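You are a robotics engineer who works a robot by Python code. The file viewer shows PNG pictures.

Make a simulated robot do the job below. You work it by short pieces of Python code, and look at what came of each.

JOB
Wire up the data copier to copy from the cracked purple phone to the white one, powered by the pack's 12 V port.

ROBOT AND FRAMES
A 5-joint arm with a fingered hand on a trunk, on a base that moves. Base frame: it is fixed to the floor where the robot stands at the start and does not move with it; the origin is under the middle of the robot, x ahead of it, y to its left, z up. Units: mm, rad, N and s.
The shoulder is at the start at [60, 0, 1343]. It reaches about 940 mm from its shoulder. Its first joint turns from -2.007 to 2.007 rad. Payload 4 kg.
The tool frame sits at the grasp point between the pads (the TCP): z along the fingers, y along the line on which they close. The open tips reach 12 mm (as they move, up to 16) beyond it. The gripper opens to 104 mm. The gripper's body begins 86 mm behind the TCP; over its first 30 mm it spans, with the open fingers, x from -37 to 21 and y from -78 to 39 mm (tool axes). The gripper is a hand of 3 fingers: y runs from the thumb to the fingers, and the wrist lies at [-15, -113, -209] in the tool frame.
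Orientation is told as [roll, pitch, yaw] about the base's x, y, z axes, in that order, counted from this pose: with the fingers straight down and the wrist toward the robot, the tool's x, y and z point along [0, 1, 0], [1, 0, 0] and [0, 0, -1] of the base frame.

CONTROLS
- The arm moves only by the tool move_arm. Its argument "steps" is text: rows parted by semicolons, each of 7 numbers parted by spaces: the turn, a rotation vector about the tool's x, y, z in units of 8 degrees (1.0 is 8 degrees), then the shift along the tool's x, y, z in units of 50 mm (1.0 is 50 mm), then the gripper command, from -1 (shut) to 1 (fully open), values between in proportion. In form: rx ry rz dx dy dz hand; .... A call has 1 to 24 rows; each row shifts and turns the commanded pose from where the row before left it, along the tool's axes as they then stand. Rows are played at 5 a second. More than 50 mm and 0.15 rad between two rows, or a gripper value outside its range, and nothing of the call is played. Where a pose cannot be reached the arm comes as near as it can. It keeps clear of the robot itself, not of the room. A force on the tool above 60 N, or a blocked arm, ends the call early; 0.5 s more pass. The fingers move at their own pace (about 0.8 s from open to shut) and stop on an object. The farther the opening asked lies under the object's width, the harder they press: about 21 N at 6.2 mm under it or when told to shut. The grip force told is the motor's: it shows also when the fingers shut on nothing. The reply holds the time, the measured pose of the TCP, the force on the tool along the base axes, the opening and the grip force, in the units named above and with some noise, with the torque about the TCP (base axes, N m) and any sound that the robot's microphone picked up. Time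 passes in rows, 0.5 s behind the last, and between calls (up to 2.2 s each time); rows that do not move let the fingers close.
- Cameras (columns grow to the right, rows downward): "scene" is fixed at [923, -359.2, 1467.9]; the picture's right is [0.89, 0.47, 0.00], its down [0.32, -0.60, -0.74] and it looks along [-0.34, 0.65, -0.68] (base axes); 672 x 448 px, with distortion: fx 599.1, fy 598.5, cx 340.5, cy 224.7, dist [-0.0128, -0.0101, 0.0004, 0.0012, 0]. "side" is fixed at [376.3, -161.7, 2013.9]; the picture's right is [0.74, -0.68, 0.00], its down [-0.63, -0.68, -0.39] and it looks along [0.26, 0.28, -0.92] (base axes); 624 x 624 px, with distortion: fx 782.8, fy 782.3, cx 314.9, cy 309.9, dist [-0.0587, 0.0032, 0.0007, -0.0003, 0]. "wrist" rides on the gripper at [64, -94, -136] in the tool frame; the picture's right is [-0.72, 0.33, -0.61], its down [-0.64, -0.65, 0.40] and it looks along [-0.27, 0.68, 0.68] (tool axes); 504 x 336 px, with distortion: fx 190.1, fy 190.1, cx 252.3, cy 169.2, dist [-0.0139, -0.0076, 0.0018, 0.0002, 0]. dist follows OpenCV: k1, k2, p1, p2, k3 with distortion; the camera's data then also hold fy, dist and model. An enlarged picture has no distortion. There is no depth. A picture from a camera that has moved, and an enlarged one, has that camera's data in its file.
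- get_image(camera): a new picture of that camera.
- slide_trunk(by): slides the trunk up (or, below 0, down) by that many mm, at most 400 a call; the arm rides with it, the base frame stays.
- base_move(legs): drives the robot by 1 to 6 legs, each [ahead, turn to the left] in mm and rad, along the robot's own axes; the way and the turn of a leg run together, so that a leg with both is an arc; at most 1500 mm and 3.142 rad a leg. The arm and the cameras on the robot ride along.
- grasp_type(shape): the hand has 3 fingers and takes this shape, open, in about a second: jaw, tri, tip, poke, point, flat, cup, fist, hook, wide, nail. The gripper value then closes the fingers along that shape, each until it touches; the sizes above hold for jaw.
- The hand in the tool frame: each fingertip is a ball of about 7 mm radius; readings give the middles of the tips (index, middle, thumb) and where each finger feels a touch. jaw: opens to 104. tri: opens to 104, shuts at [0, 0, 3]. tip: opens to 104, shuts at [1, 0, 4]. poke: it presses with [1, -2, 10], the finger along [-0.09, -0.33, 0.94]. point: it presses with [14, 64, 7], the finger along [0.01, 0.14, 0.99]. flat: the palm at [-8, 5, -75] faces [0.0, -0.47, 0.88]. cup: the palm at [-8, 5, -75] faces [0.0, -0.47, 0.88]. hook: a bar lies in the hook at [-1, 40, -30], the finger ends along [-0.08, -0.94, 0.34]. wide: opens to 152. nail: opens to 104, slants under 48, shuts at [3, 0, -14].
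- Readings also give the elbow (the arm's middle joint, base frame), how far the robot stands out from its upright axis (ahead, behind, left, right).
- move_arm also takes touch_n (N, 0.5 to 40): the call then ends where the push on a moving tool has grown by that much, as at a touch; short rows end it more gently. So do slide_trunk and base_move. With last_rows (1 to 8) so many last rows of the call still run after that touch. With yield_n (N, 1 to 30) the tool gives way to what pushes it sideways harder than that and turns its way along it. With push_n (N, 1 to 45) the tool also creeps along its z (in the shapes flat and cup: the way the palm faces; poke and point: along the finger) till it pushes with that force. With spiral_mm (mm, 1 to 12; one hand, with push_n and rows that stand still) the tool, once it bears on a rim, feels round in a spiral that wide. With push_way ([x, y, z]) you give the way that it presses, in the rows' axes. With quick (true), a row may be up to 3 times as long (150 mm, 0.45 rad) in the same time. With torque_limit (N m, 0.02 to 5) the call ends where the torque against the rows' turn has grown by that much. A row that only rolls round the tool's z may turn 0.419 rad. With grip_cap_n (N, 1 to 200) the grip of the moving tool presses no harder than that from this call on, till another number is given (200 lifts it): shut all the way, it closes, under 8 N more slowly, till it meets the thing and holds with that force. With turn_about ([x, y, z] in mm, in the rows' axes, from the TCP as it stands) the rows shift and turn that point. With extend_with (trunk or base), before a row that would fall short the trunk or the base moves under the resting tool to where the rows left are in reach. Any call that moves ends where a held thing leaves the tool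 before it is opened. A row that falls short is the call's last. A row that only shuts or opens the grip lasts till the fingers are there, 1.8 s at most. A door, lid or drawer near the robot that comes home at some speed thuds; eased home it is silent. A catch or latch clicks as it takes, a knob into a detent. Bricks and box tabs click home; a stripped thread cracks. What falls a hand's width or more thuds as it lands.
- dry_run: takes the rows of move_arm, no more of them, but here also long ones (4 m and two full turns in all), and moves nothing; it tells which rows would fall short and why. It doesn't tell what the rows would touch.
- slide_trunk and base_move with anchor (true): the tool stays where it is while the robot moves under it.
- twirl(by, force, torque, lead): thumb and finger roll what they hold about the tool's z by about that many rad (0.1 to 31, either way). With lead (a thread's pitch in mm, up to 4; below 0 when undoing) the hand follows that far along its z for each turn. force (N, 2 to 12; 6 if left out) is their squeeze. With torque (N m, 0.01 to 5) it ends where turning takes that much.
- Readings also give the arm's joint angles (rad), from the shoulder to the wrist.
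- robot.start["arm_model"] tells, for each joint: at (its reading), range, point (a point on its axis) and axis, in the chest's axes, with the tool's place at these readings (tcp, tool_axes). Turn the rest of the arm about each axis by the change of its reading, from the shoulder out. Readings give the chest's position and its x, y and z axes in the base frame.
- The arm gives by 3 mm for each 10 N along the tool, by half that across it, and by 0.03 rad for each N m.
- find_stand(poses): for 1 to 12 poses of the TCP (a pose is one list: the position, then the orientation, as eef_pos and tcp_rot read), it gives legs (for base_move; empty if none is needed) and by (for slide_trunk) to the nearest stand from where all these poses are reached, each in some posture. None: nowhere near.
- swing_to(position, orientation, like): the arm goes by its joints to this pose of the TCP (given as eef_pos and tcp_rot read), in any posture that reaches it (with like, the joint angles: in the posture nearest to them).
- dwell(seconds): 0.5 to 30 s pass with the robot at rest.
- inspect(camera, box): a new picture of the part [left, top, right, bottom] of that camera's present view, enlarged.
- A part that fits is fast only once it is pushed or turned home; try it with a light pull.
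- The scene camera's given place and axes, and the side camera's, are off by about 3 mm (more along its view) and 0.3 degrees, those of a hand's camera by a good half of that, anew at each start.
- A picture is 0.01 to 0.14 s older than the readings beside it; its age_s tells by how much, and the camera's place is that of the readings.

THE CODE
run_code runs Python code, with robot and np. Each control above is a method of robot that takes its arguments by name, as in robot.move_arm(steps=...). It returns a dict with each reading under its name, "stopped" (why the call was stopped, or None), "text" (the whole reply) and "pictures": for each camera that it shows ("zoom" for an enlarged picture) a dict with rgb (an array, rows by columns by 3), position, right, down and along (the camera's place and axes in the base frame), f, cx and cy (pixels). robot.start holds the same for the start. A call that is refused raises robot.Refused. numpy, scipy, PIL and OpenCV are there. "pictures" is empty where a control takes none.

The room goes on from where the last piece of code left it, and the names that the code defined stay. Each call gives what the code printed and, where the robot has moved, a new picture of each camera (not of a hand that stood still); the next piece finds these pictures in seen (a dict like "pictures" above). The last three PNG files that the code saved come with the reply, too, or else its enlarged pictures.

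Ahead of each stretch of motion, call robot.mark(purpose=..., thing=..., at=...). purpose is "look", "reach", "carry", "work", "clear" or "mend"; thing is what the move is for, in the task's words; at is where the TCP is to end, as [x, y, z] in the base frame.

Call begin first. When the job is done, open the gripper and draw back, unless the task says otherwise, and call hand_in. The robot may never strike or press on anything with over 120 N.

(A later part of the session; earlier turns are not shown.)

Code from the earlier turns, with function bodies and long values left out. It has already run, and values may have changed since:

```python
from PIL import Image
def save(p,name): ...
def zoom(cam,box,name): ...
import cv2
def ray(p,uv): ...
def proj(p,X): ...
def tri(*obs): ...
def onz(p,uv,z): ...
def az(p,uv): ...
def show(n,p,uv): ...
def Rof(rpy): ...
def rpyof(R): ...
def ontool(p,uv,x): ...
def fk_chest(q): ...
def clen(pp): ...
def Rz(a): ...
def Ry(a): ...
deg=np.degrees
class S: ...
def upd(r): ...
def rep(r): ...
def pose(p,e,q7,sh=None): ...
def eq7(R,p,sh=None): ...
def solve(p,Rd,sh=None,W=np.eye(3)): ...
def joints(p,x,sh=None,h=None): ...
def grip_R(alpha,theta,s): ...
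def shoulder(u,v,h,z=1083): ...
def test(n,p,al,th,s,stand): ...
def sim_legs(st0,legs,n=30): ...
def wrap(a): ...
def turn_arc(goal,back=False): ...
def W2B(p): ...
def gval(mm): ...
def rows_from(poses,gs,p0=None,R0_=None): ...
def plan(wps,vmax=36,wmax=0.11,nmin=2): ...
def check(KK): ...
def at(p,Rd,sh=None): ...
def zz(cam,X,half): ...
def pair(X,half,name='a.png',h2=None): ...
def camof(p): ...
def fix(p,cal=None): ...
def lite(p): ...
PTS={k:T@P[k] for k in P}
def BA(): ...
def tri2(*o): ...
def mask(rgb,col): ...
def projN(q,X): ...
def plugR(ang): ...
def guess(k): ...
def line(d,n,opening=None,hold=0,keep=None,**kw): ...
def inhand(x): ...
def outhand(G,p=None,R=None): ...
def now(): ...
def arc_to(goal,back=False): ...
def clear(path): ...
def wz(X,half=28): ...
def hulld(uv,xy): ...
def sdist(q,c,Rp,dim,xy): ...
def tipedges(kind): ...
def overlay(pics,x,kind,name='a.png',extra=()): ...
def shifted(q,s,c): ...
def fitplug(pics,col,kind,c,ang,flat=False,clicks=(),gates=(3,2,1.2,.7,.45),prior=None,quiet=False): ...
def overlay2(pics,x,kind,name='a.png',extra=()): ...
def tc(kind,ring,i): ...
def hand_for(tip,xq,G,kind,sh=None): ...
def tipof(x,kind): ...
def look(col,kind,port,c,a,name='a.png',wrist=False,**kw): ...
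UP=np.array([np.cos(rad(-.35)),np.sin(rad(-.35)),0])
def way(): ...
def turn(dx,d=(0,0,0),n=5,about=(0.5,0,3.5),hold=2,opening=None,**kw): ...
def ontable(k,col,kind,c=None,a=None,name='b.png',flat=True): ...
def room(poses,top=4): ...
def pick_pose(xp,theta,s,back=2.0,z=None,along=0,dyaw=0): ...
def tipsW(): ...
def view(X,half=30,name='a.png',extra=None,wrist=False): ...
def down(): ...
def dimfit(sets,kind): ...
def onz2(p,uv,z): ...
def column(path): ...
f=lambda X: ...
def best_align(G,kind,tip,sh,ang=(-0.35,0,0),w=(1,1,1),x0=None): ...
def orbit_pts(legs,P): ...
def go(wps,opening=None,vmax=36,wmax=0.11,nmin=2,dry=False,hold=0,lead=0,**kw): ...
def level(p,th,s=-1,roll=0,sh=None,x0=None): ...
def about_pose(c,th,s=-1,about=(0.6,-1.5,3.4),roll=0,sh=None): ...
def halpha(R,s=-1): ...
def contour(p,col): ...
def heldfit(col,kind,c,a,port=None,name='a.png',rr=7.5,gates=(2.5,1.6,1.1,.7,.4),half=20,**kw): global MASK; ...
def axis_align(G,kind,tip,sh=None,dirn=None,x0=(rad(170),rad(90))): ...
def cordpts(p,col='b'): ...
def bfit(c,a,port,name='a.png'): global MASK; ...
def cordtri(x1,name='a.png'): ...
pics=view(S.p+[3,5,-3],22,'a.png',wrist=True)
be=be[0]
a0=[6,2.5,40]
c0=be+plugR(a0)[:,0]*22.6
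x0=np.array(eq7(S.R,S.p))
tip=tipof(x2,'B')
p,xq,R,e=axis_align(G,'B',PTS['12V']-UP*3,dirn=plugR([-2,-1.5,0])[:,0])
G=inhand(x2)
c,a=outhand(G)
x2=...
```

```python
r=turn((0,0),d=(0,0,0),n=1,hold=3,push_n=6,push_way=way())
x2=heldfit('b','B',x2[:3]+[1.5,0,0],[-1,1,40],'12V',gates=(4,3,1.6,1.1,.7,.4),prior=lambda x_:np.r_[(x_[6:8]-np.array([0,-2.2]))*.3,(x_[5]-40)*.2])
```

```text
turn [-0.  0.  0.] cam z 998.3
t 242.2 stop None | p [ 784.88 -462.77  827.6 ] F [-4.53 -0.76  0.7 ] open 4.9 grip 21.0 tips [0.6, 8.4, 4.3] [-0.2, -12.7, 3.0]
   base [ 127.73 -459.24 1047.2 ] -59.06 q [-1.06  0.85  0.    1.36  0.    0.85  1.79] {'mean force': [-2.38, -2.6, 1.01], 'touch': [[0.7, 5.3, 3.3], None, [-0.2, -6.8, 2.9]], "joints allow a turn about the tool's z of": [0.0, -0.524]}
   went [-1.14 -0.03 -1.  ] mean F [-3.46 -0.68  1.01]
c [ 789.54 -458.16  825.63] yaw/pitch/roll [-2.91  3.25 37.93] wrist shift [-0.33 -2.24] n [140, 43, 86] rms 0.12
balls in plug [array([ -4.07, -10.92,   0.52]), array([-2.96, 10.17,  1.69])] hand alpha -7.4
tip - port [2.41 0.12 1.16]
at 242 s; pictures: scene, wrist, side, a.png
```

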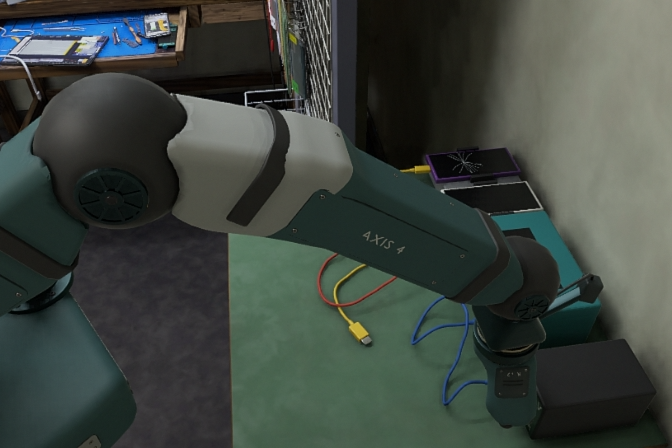

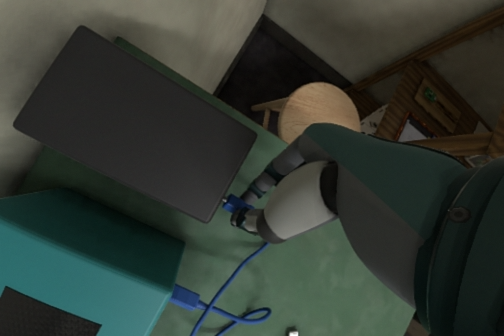

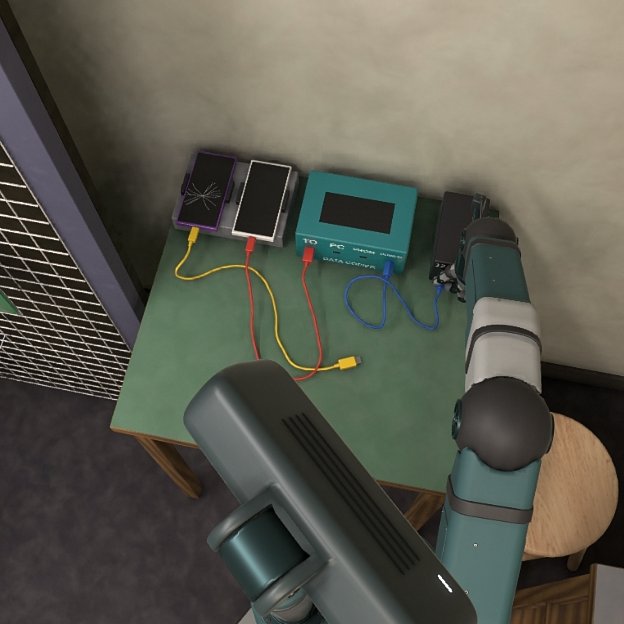

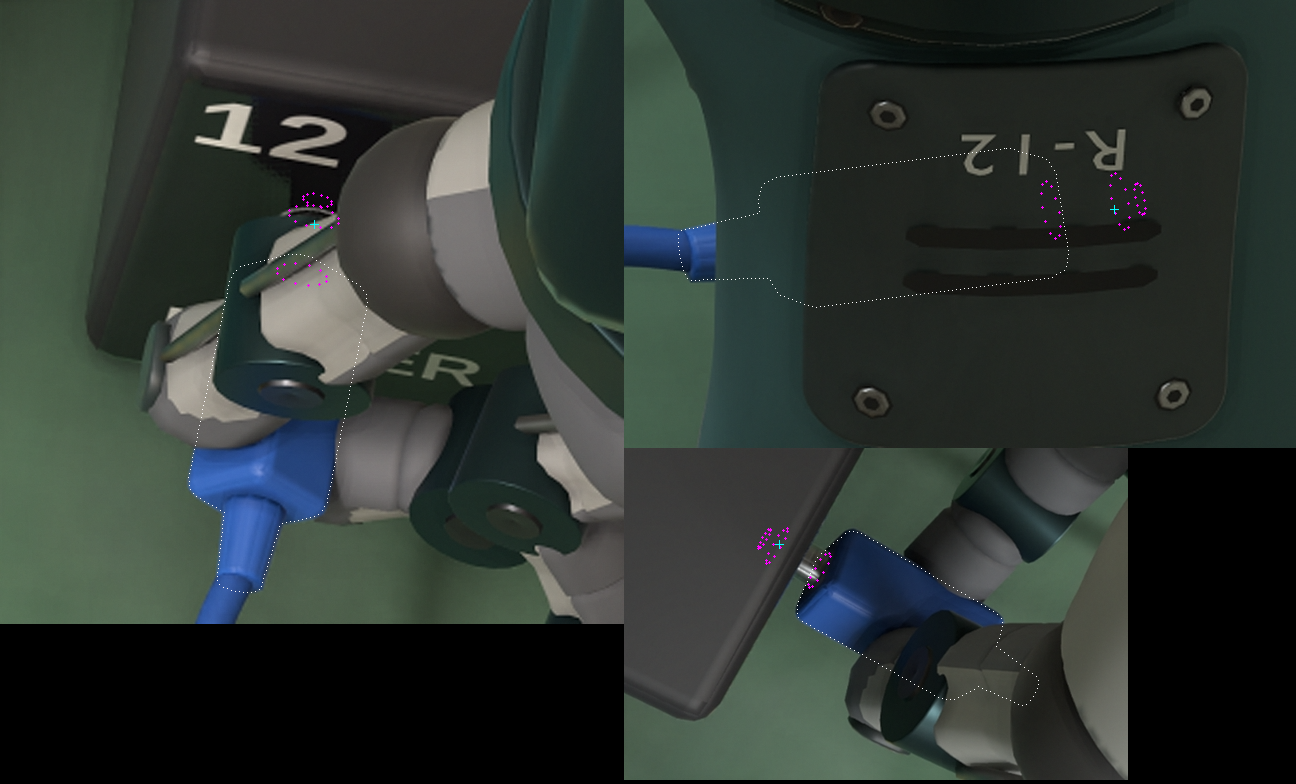

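```python
G=inhand(x2)
r=turn((0,0),d=(0,0,1.0),n=2,hold=10,push_n=16,push_way=way(),grip_cap_n=200)
c,a=outhand(G)
x2=heldfit('b','B',c-[1,0,0],[0,1,40],'12V',gates=(4,3,1.6,1.1,.7,.4),prior=lambda x_:np.r_[(x_[6:8]-np.array([0,-2.2]))*.3,(x_[5]-40)*.2])
```

```text
turn [ 0. -0.  0.] cam z 998.2
t 244.9 stop None | p [ 792.55 -463.32  829.2 ] F [-14.84  -2.61   1.7 ] open 4.9 grip 21.2 tips [0.6, 8.4, 4.3] [-1.0, -10.9, 3.2]
   base [ 126.13 -460.05 1047.3 ] -59.06 q [-1.06  0.88  0.    1.3   0.    0.89  1.78] {'mean force': [-7.42, -7.61, 0.99], 'touch': [[0.2, 4.5, 4.0], None, [-1.0, -6.9, 3.4]], "joints allow a turn about the tool's z of": [0.0, -0.524], 'heard': 'snap'}
   went [ 7.67 -0.55  1.6 ] mean F [-10.49  -1.73   0.99]
c [ 796.24 -459.29  826.38] yaw/pitch/roll [-0.58  1.9  36.97] wrist shift [ 0.92 -1.67] n [166, 73, 50] rms 0.12
balls in plug [array([-3.34, -9.91,  0.49]), array([-2.82,  9.45,  1.65])] hand alpha -7.6
tip - port [ 9.17 -0.07  1.37]
at 245 s; pictures: scene, wrist, side, a.png
```

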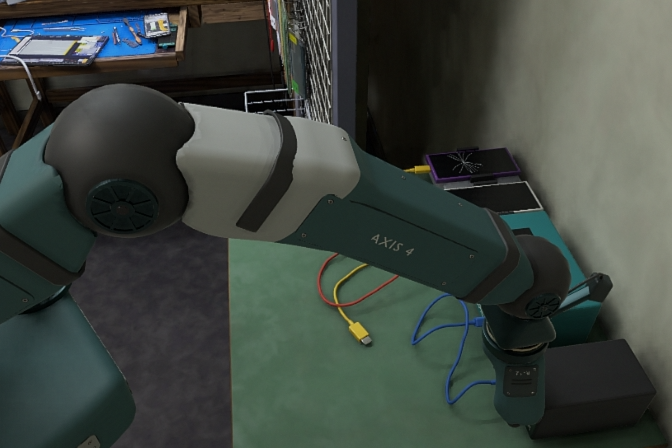

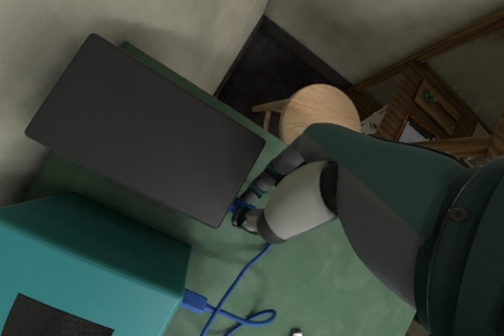

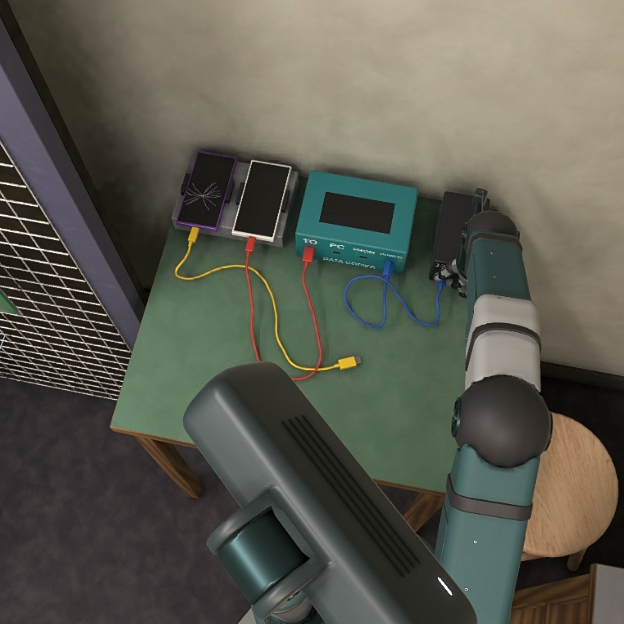

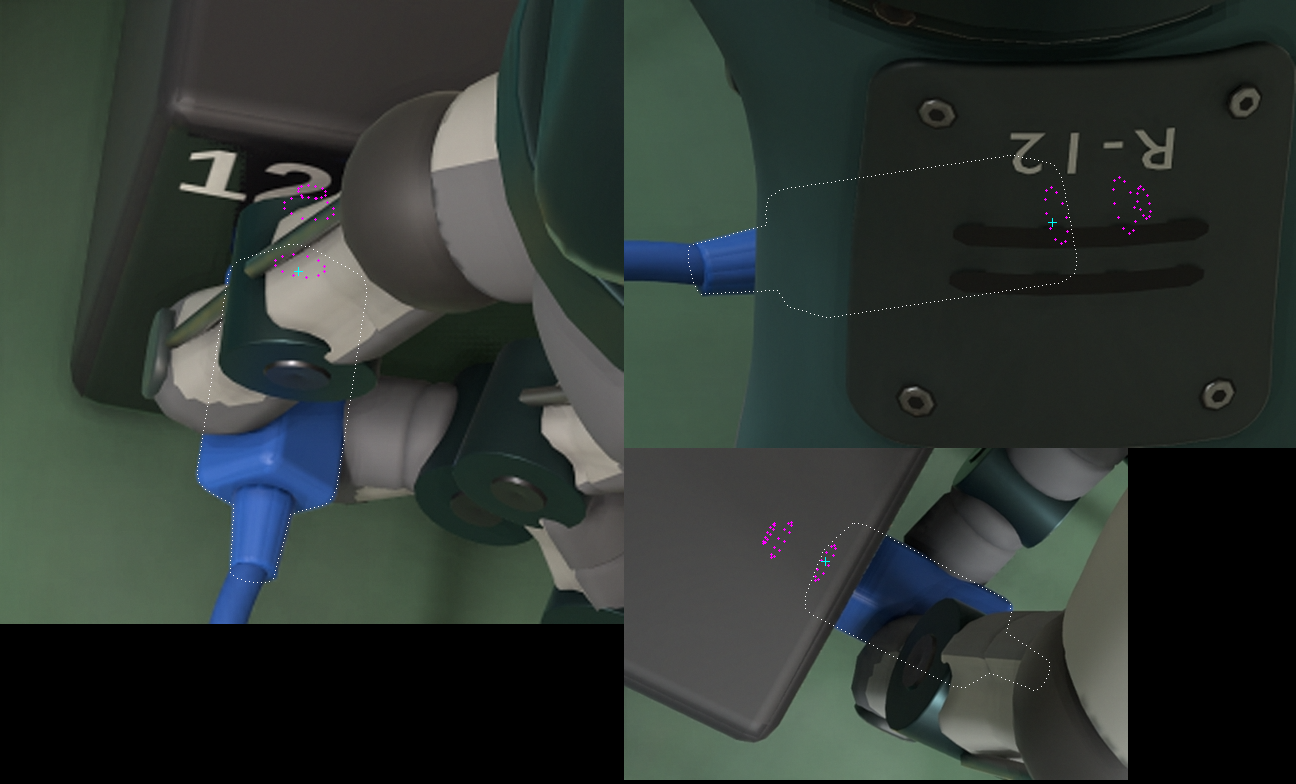

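```python
robot.mark(purpose='work',thing='light pull on the blue plug in 12 V',at=W2B(S.p-UP*3))
r=turn((0,0),d=-UP*10,n=3,hold=3)
x2=heldfit('b','B',x2[:3],x2[3:6],'12V',gates=(2,1.6,1.1,.7,.4),prior=lambda x_:np.r_[(x_[6:8]-np.array([0,-2.2]))*.3,(x_[5]-38)*.2])
cy=onz2(seen['side'],(347,363),787);cy[2]=784.3
xy=ontable('yA','y','A',c=cy,a=[-65,0,0],name='b.png')
SIDE=robot.inspect(camera='side',box=[150,200,470,520])['pictures']['zoom']
def gridpic(p,name,z=782,size=1248,us=range(450,851,50),vs=range(-500,1,50)):
    im=np.array(Image.fromarray(p['rgb']).resize((size,int(size*p['rgb'].shape[0]/p['rgb'].shape[1])),Image.LANCZOS));k=size/p['rgb'].shape[1];q=fix(p)
    for u in us:
        for v in vs:
            uv=(proj(q,[u,v,z])+.5)*k;cv2.circle(im,(int(uv[0]),int(uv[1])),2,(255,255,255),-1)
            if u%100==0 and v%100==0: cv2.putText(im,f'{u},{v}',(int(uv[0])+4,int(uv[1])-4),0,.45,(255,255,255),1)
    Image.fromarray(im).save(name)
gridpic(SIDE,'c.png')
```

```text
turn [-0.    0.    0.03] cam z 998.5
t 246.2 stop None | p [ 789.16 -462.69  828.3 ] F [ 2.28 -1.8   0.  ] open 5.1 grip 21.5 tips [2.2, 7.8, 4.2] [3.2, -11.1, 3.6]
   base [ 126.72 -458.74 1045.9 ] -59.06 q [-1.06  0.86  0.    1.34  0.    0.86  1.78] {'mean force': [2.15, -0.22, 0.86], 'touch': [[1.8, 5.3, 3.8], None, [3.1, -6.7, 2.2]], "joints allow a turn about the tool's z of": [0.0, -0.524]}
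   went [-3.39  0.63 -0.9 ] mean F [ 1.6  -1.45  0.86]
c [ 796.85 -458.15  825.57] yaw/pitch/roll [-4.05  4.3  39.29] wrist shift [ 0.88 -1.39] n [136, 12, 51] rms 0.12
balls in plug [array([-5.31, -9.96,  1.95]), array([-2.68,  8.8 ,  2.11])] hand alpha -7.2
tip - port [ 9.66 -0.32  1.51]
c [ 632.16 -327.87  786.46] yaw/pitch/roll [-64.69  -0.     0.  ] wrist shift [0. 0.] n [347, 184] rms 0.18
at 246 s; pictures: scene, wrist, side, a.png, b.png, c.png
```

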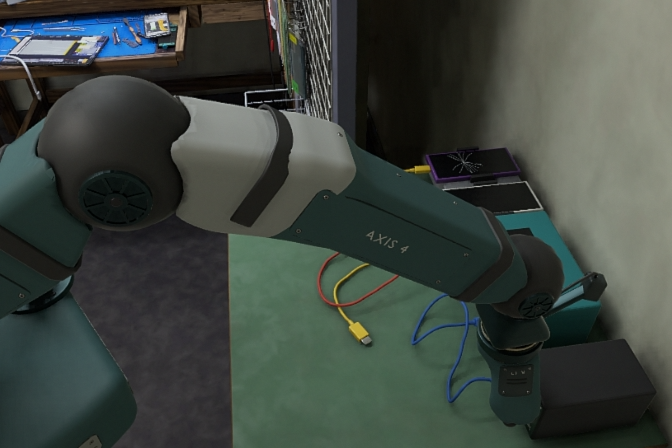

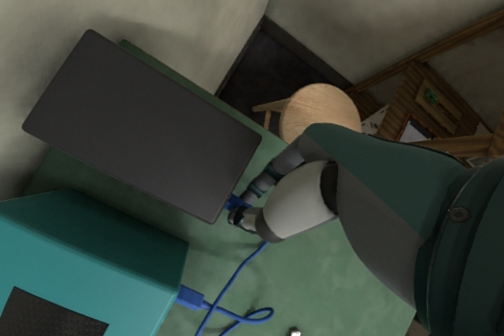

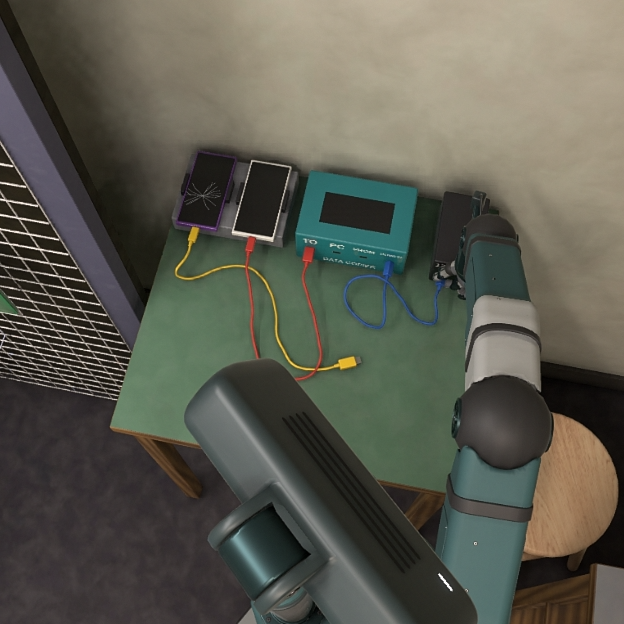

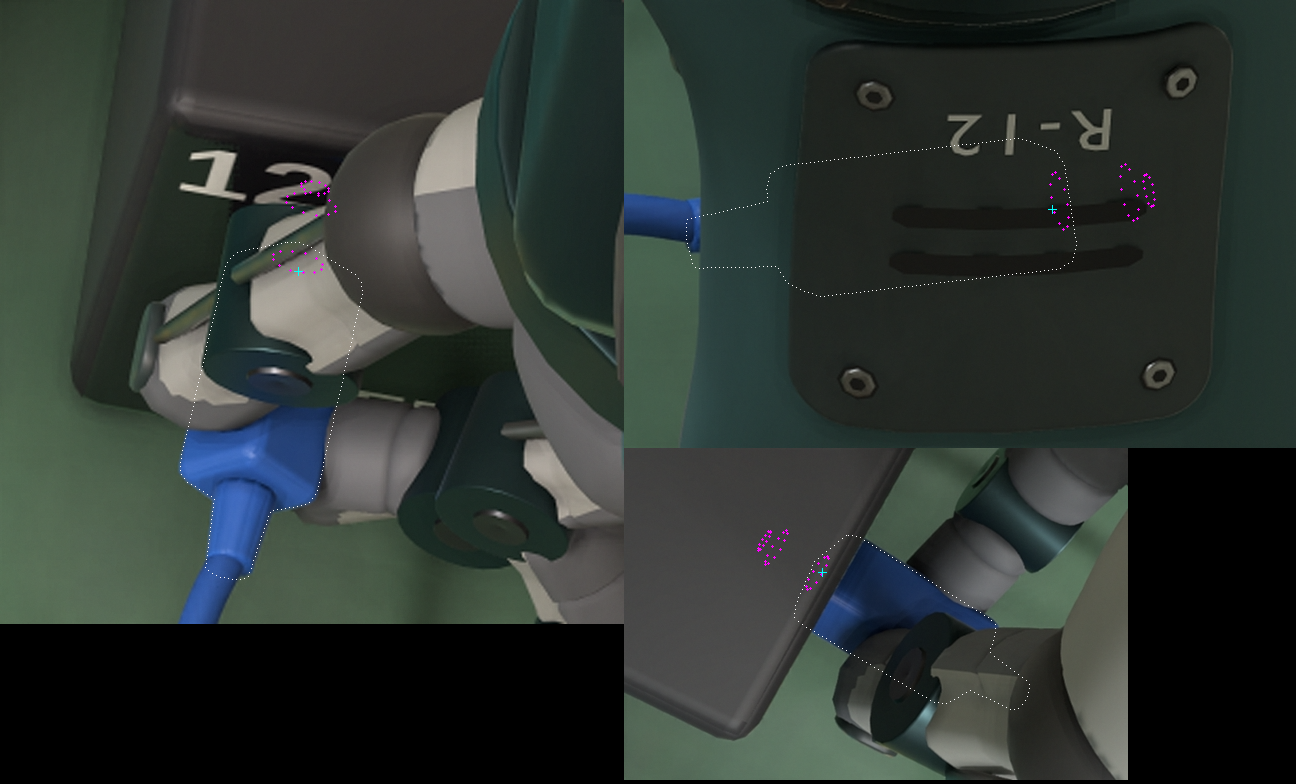

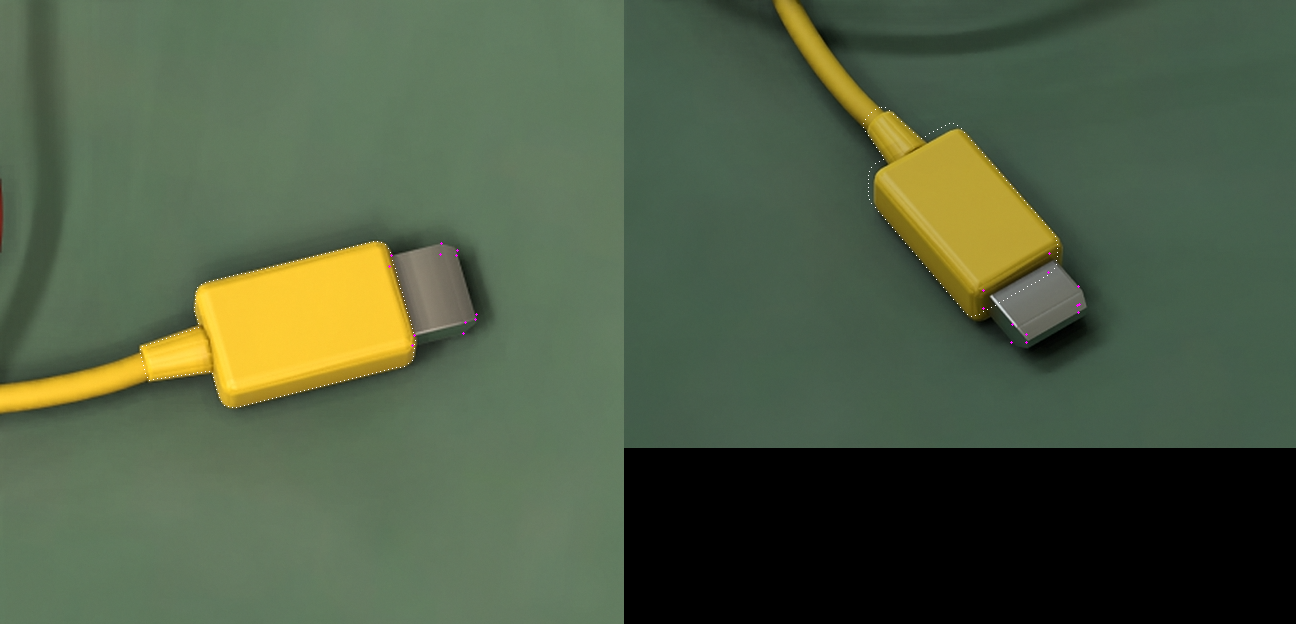

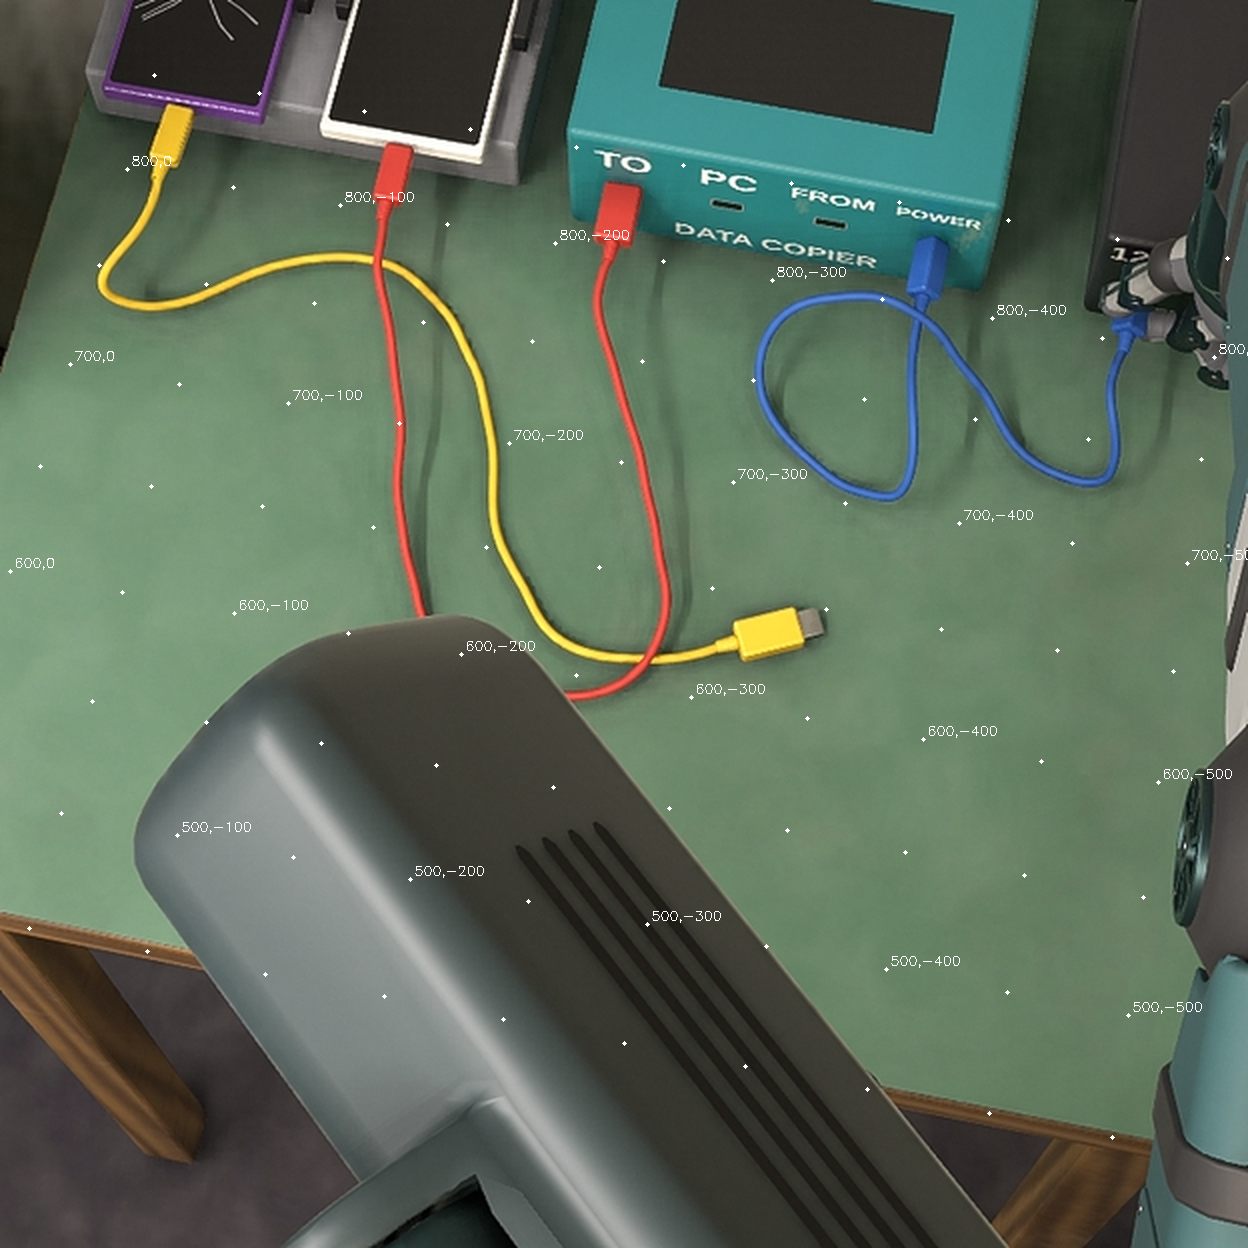

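```python
pics=[zz('side',xy[:3],26),zz('scene',xy[:3],24)]
xy=fitplug(pics,'y','A',xy[:3]+[1,0,-2.2],[-64.7,0,0],flat=True,prior=lambda x_:[(x_[2]-784.1)*5]);overlay2(pics,xy,'A','b.png')
def cords(col,Xc=(700,-320,795),half=(95,80),step=14):
    a_=zz('side',Xc,half[0]);b_=zz('scene',Xc,half[1])
    def mk(p):
        im=p['rgb'].astype(int);R_,G_,B_=im[...,0],im[...,1],im[...,2]
        return {'b':(B_>R_+35)&(B_>G_+25),'r':(R_>G_+50)&(R_>B_+50),'y':(R_>B_+60)&(G_>B_+50)&(R_>G_)}[col].astype(np.uint8)
    da,db=[cv2.distanceTransform(mk(p),cv2.DIST_L2,5) for p in (a_,b_)]
    ridge=(da>2.2)&(da>=cv2.dilate(da,np.ones((3,3)))-0.3);ys,xs=np.nonzero(ridge);pts=[]
    for x_,y_ in zip(xs,ys):
        if all((x_-u)**2+(y_-v)**2>step**2 for u,v in pts): pts.append((x_,y_))
    qa,qb=fix(a_),fix(b_);out=[]
    for uv in pts:
        zs=np.arange(780,850,0.25);o,d=ray(qa,np.array(uv,float));P=o+d*((zs-o[2])/d[2])[:,None];U=projN(qb,P).round().astype(int)
        ok=(U[:,0]>=0)&(U[:,0]<672)&(U[:,1]>=0)&(U[:,1]<448);s=np.zeros(len(zs));s[ok]=db[U[ok,1],U[ok,0]]>0
        i=np.flatnonzero(np.diff(np.r_[0,s,0]));c_=[P[(a+b-1)//2] for a,b in zip(i[::2],i[1::2]) if b-a>=8]
        out.append(c_)
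    return out
for col in 'br':
    print(col)
    for c_ in cords(col,step=22):
        if c_: print('  ',[list(P.round().astype(int)) for P in c_].__repr__().replace('np.int64','').replace('(','').replace(')',''))
```

```text
c [ 632.17 -327.86  786.43] yaw/pitch/roll [-64.71  -0.     0.  ] wrist shift [0. 0.] n [345, 184] rms 0.53
b
   [[786, -367, 835]]
   [[798, -336, 785], [779, -336, 824]]
   [[793, -347, 798], [774, -348, 838]]
   [[790, -323, 792], [778, -323, 818]]
   [[781, -359, 817], [772, -359, 836]]
   [[770, -370, 830]]
   [[760, -306, 816]]
   [[766, -380, 823], [757, -379, 843]]
   [[772, -367, 798], [759, -367, 826]]
   [[773, -455, 826]]
   [[752, -303, 807]]
   [[761, -388, 814]]
   [[746, -368, 829]]
   [[760, -453, 828]]
   [[744, -303, 798]]
   [[757, -397, 806]]
   [[733, -370, 831]]
   [[748, -454, 827]]
   [[751, -405, 798]]
   [[735, -308, 790]]
   [[722, -373, 829]]
   [[744, -412, 792]]
   [[727, -316, 786]]
   [[739, -457, 822]]
   [[720, -326, 784]]
   [[737, -420, 786]]
   [[712, -375, 823], [702, -374, 847]]
   [[732, -460, 811], [719, -458, 841]]
   [[732, -431, 784]]
   [[714, -336, 784]]
   [[704, -375, 813], [698, -374, 828]]
   [[729, -443, 785]]
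   [[722, -457, 807]]
   [[707, -347, 785]]
   [[703, -358, 788]]
r
   [[702, -255, 812]]
   [[691, -261, 809]]
   [[681, -265, 806]]
   [[671, -270, 804]]
   [[660, -273, 801]]
   [[650, -277, 798]]
   [[627, -174, 790]]
   [[639, -281, 796]]
   [[617, -178, 787]]
   [[629, -283, 794]]
   [[618, -281, 791]]
   [[608, -277, 789]]
   [[599, -270, 788], [585, -273, 832]]
   [[589, -259, 795]]
at 246 s; pictures: b.png
```

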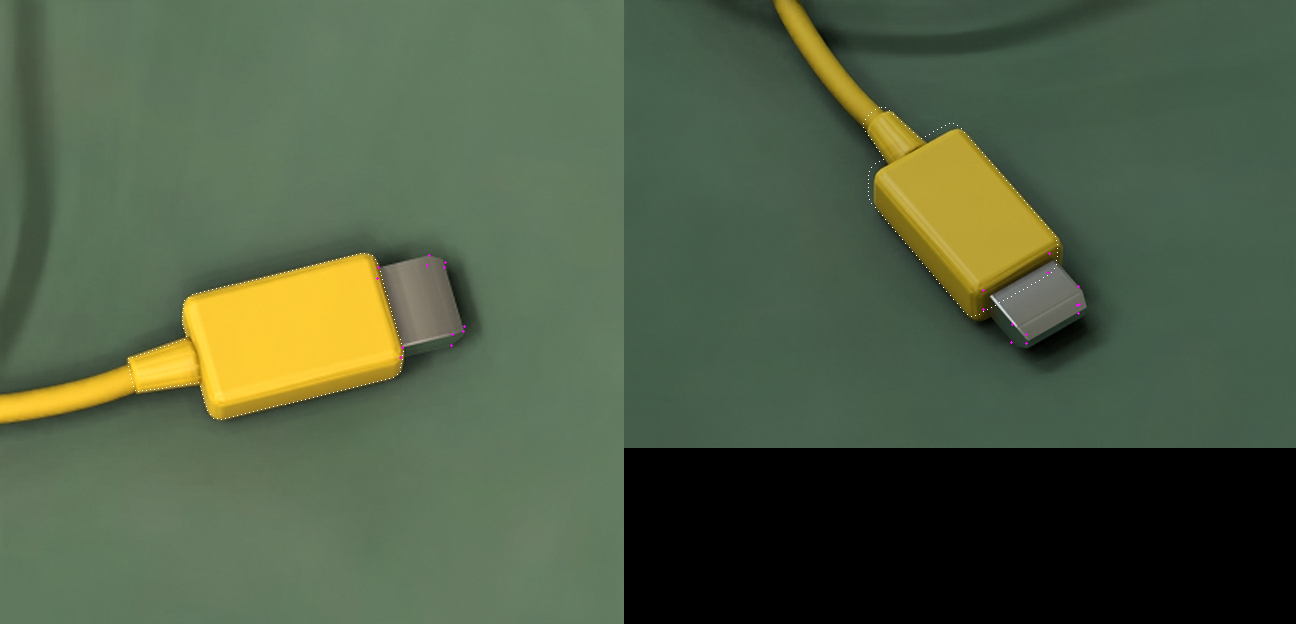

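```python
xy=fitplug(pics,'y','A',xy[:3],[-64.7,4,0],gates=(2,1.2,.7,.45));overlay2(pics,xy,'A','b.png')
pics2=[zz('side',xy[:3],16),zz('scene',xy[:3],14)]
xy2=fitplug(pics2,'y','A',xy[:3],xy[3:6],gates=(2,1.2,.7,.45));overlay2(pics2,xy2,'A','a.png')
```

```text
c [ 632.35 -327.85  785.96] yaw/pitch/roll [-65.3    1.6   -8.25] wrist shift [0. 0.] n [345, 195] rms 0.16
c [ 632.76 -327.8   785.  ] yaw/pitch/roll [-64.89   0.1   -3.01] wrist shift [0. 0.] n [448, 357] rms 0.16
at 246 s; pictures: b.png, a.png
```

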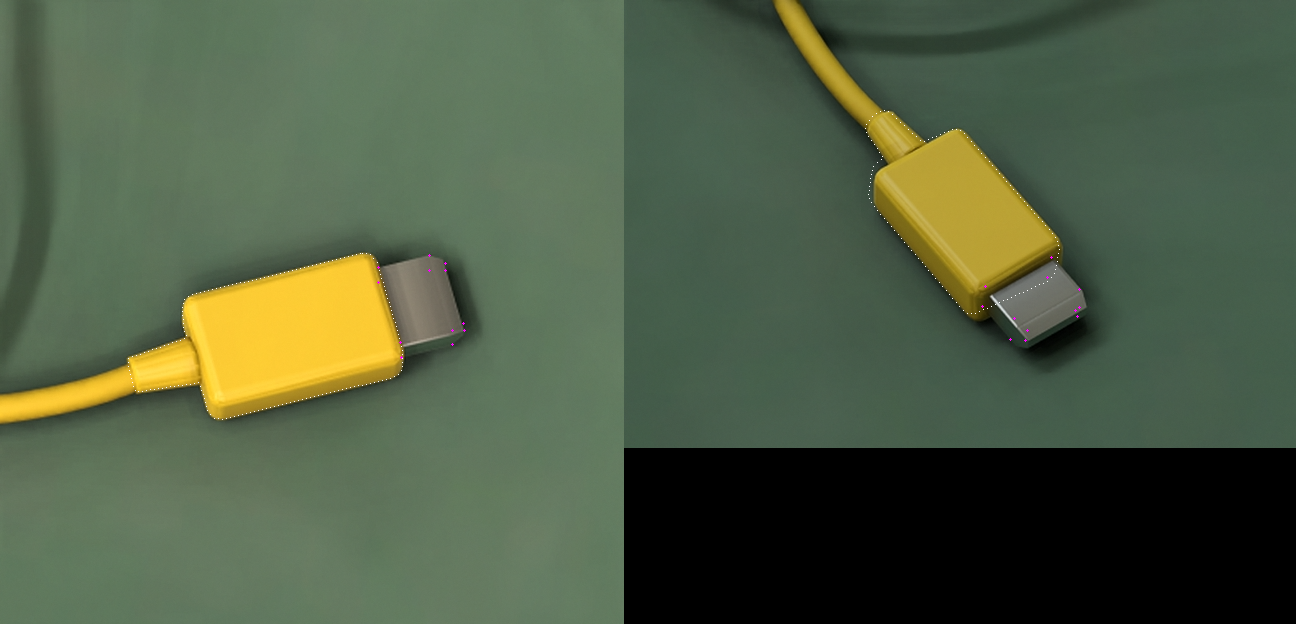

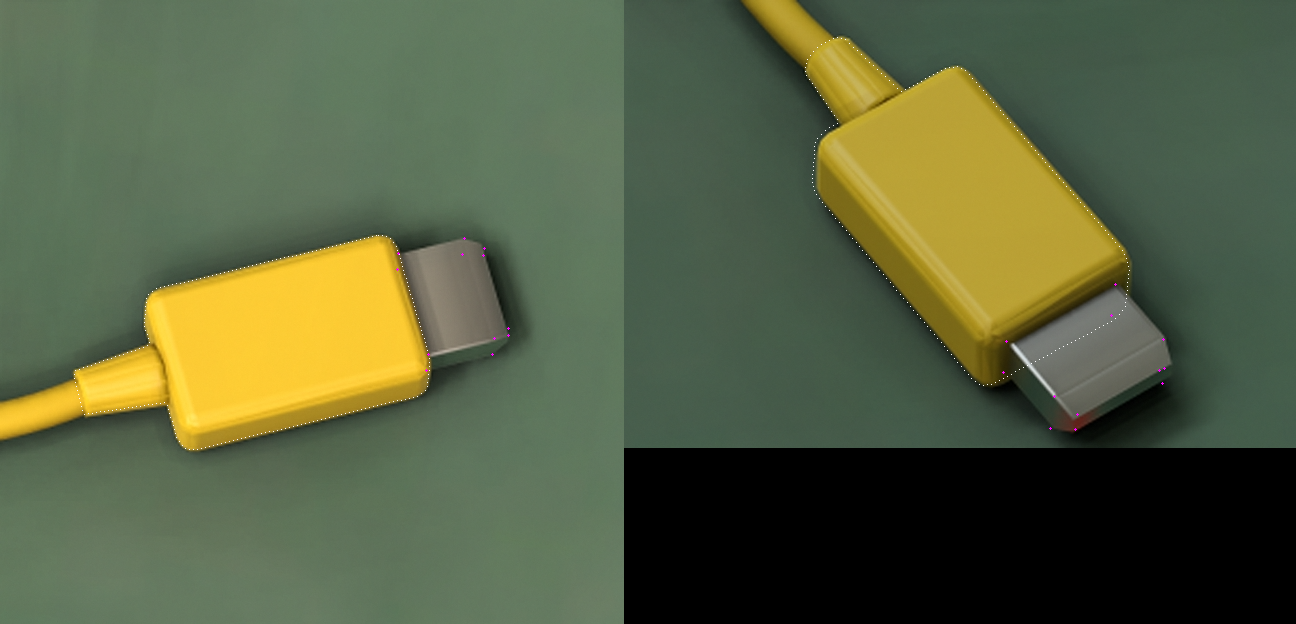

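```python
xy=xy2.copy();xy[:3]=[633.0,-327.8,784.4];xy[3:6]=[-64.8,0,0]
for th in (0,3,6): p,xq,R,err=pick_pose(xy,th,+1,back=2,z=792.8);print(th,p,deg(xq),err)
pp,xq,R,err=pick_pose(xy,3,+1,back=2,z=792.8);pp=pp+R[:,1]*1.6
x0=np.array(eq7(S.R,S.p))
wps=[(S.p+[-9,-12,22],x0),(np.array([735,-440,882.]),x0*.85+xq*.15),(pp+[18,-14,62],x0*.12+xq*.88),(pp+[0,0,7],xq)]
go(wps,opening=27,dry=True,lead=1,wmax=.13)
robot.mark(purpose='reach',thing='wide plug of the yellow cable',at=W2B(pp))
go(wps,opening=27,lead=1,hold=1,wmax=.13)
pics=view(xy[:3]+[0,0,4],26,'a.png',wrist=True)
Rp=plugR(xy[3:6]);print([Rp.T@(t-xy[:3]) for t in tipsW()])
pair(PTS['12V']-UP*12,22,'b.png')
```

```text
0 [ 631.82 -326.7   792.8 ] [143.13  -4.48] [-2.53 -0.91 -1.85]
3 [ 631.74 -326.54  792.8 ] [142.9   -6.07] [-0.62 -0.22 -0.46]
6 [ 631.67 -326.37  792.8 ] [142.62  -7.66] [1.28 0.47 0.95]
rows 20 qmin [-1.38  0.45  1.36 -0.2  -0.11] qmax [-1.04  0.83  2.14  0.87  1.78] Dmax 587 ok
21 every row is in reach
fingertips at the last pose, as now bent (base frame): [[705.0, 121.0, 797.0], [705.0, 109.0, 859.0], [694.0, 104.0, 798.0]]
   room [(7.8, ('idx', 'table')), (7.8, ('thumb', 'table')), (13.1, ('thumb', 'pack')), (13.2, ('thIP', 'pack'))]
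rows 20 qmin [-1.38  0.45  1.36 -0.2  -0.11] qmax [-1.04  0.83  2.14  0.87  1.78] Dmax 587 ok
t 251.7 stop None | p [ 631.48 -324.69  800.8 ] F [0.84 0.13 0.9 ] open 28.3 grip 0.0 tips [-0.2, 21.0, 3.5] [0.4, -21.6, 2.4]
   base [ 126.62 -458.55 1045.9 ] -59.06 q [-1.38  0.56  0.    2.14  0.   -0.2  -0.1 ] {"joints allow a turn about the tool's z of": [0.0, 0.0]}
   miss [-1.71  1.18  1.  ] [ 0.07  0.09 -0.17]
[array([-2.82, 20.94, 12.88]), array([ -3.94, -21.65,  14.02])]
at 252 s; pictures: scene, wrist, side, a.png, b.png
```

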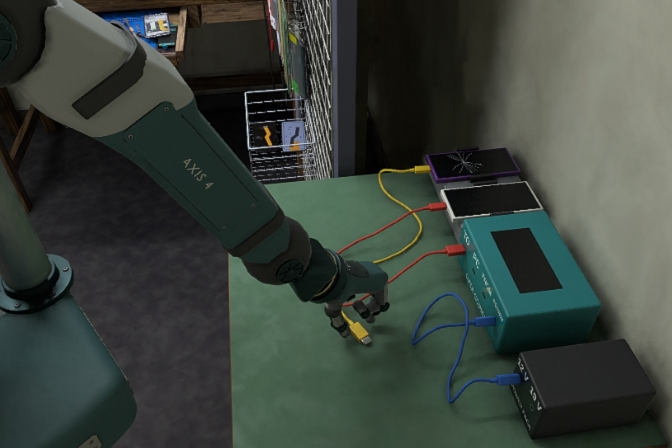

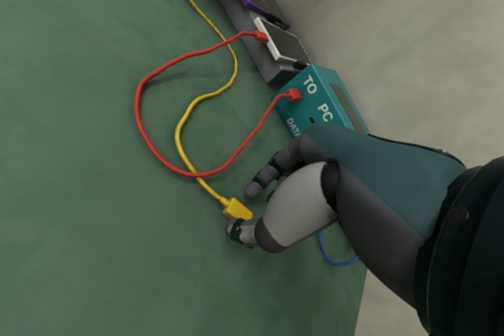

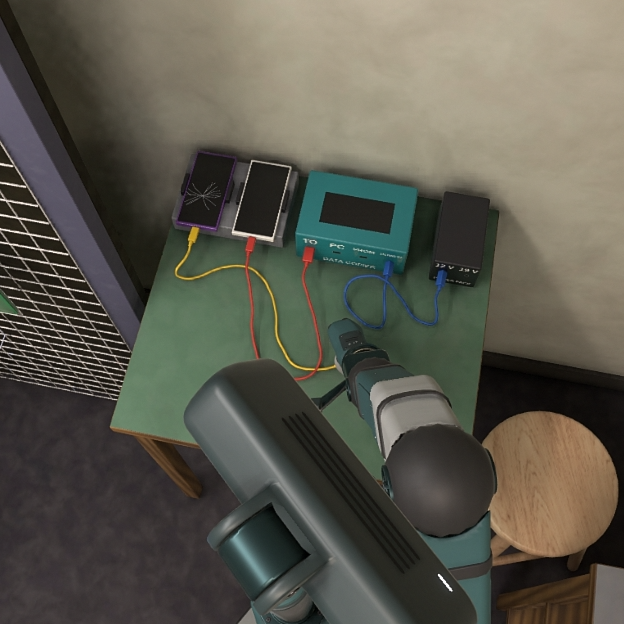

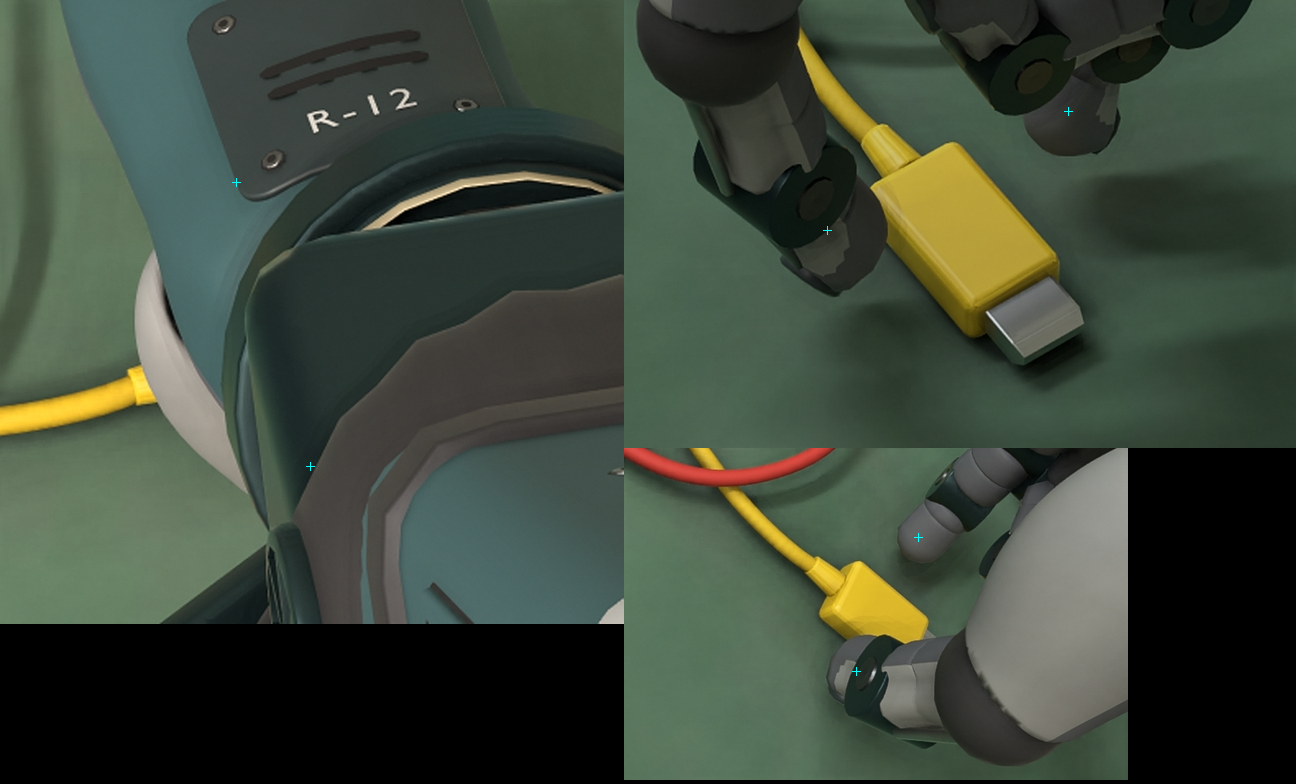

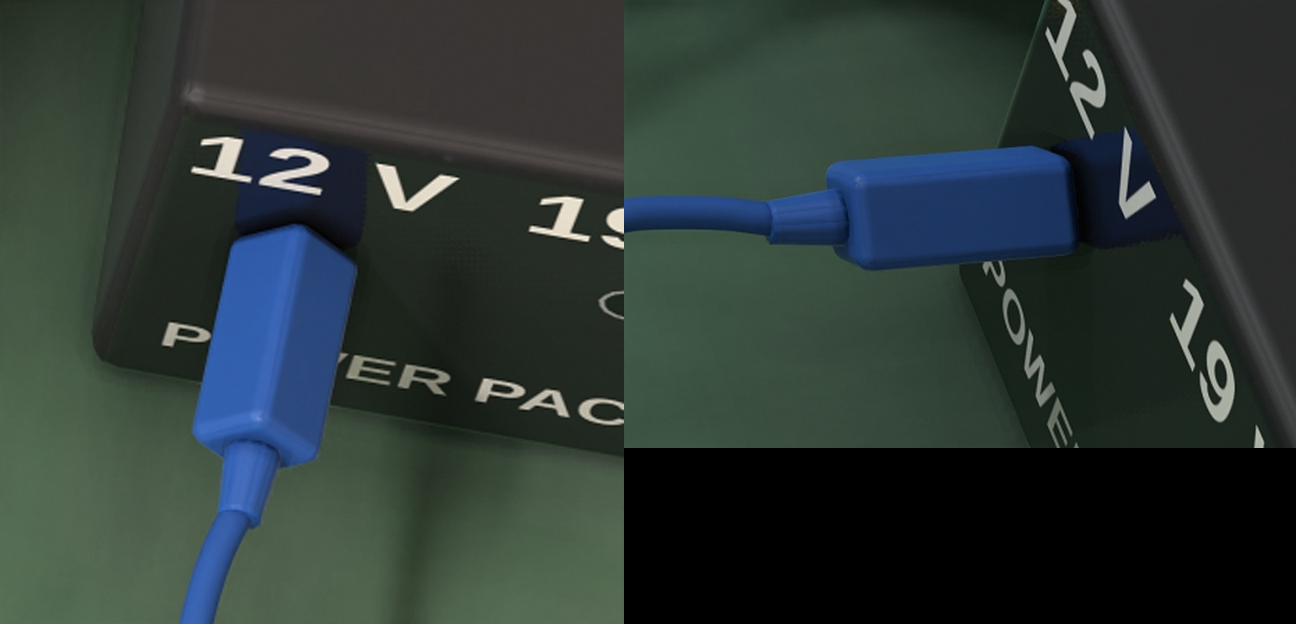

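```python
line(Rp@np.array([0.5,0.6,-7.5]),2,hold=2,push_n=3,push_way=down())
line((0,0,0),1,opening=0,hold=7,push_n=3,push_way=down(),grip_cap_n=2.5)
x1=heldfit('y','A',xy[:3],xy[3:6],prior=lambda x_:np.r_[(x_[2]-784.4)*2,x_[4]*.5,x_[5]*.2])
```

```text
t 252.7 stop None | p [ 633.25 -324.99  792.2 ] F [1.59 0.81 4.3 ] open 28.6 grip 0.0 tips [-0.3, 20.0, 4.2] [0.4, -21.6, 2.4]
   base [ 126.34 -458.59 1045.9 ] -59.06 q [-1.38  0.58  0.    2.14  0.   -0.23 -0.1 ] {'mean force': [0.21, 0.27, 4.6], 'touch': [[2.9, 22.4, 12.4], None, None], "joints allow a turn about the tool's z of": [0.0, 0.0]}
   went [ 1.76 -0.3  -8.6 ]
t 254.5 stop None | p [ 633.33 -325.05  792.6 ] F [1.45 1.29 3.  ] open 12.7 grip 2.2 tips [1.4, 14.1, 3.8] [-0.4, -15.3, 3.2]
   base [ 126.48 -458.57 1045.9 ] -59.06 q [-1.38  0.58  0.    2.14  0.   -0.23 -0.1 ] {'mean force': [0.86, 1.34, 3.58], 'touch': [[1.2, 10.8, 8.2], None, [0.9, -10.0, 4.6]], "joints allow a turn about the tool's z of": [0.0, 0.0]}
   went [ 0.08 -0.06  0.4 ]
c [ 635.19 -327.28  785.07] yaw/pitch/roll [-64.5    0.76  -0.14] wrist shift [ 1.29 -0.32] n [13, 157, 125] rms 0.15
balls in plug [array([-3.72, 13.39,  3.75]), array([ -2.41, -16.04,   4.34])] hand alpha 114.6
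at 255 s; pictures: scene, wrist, side, a.png
```

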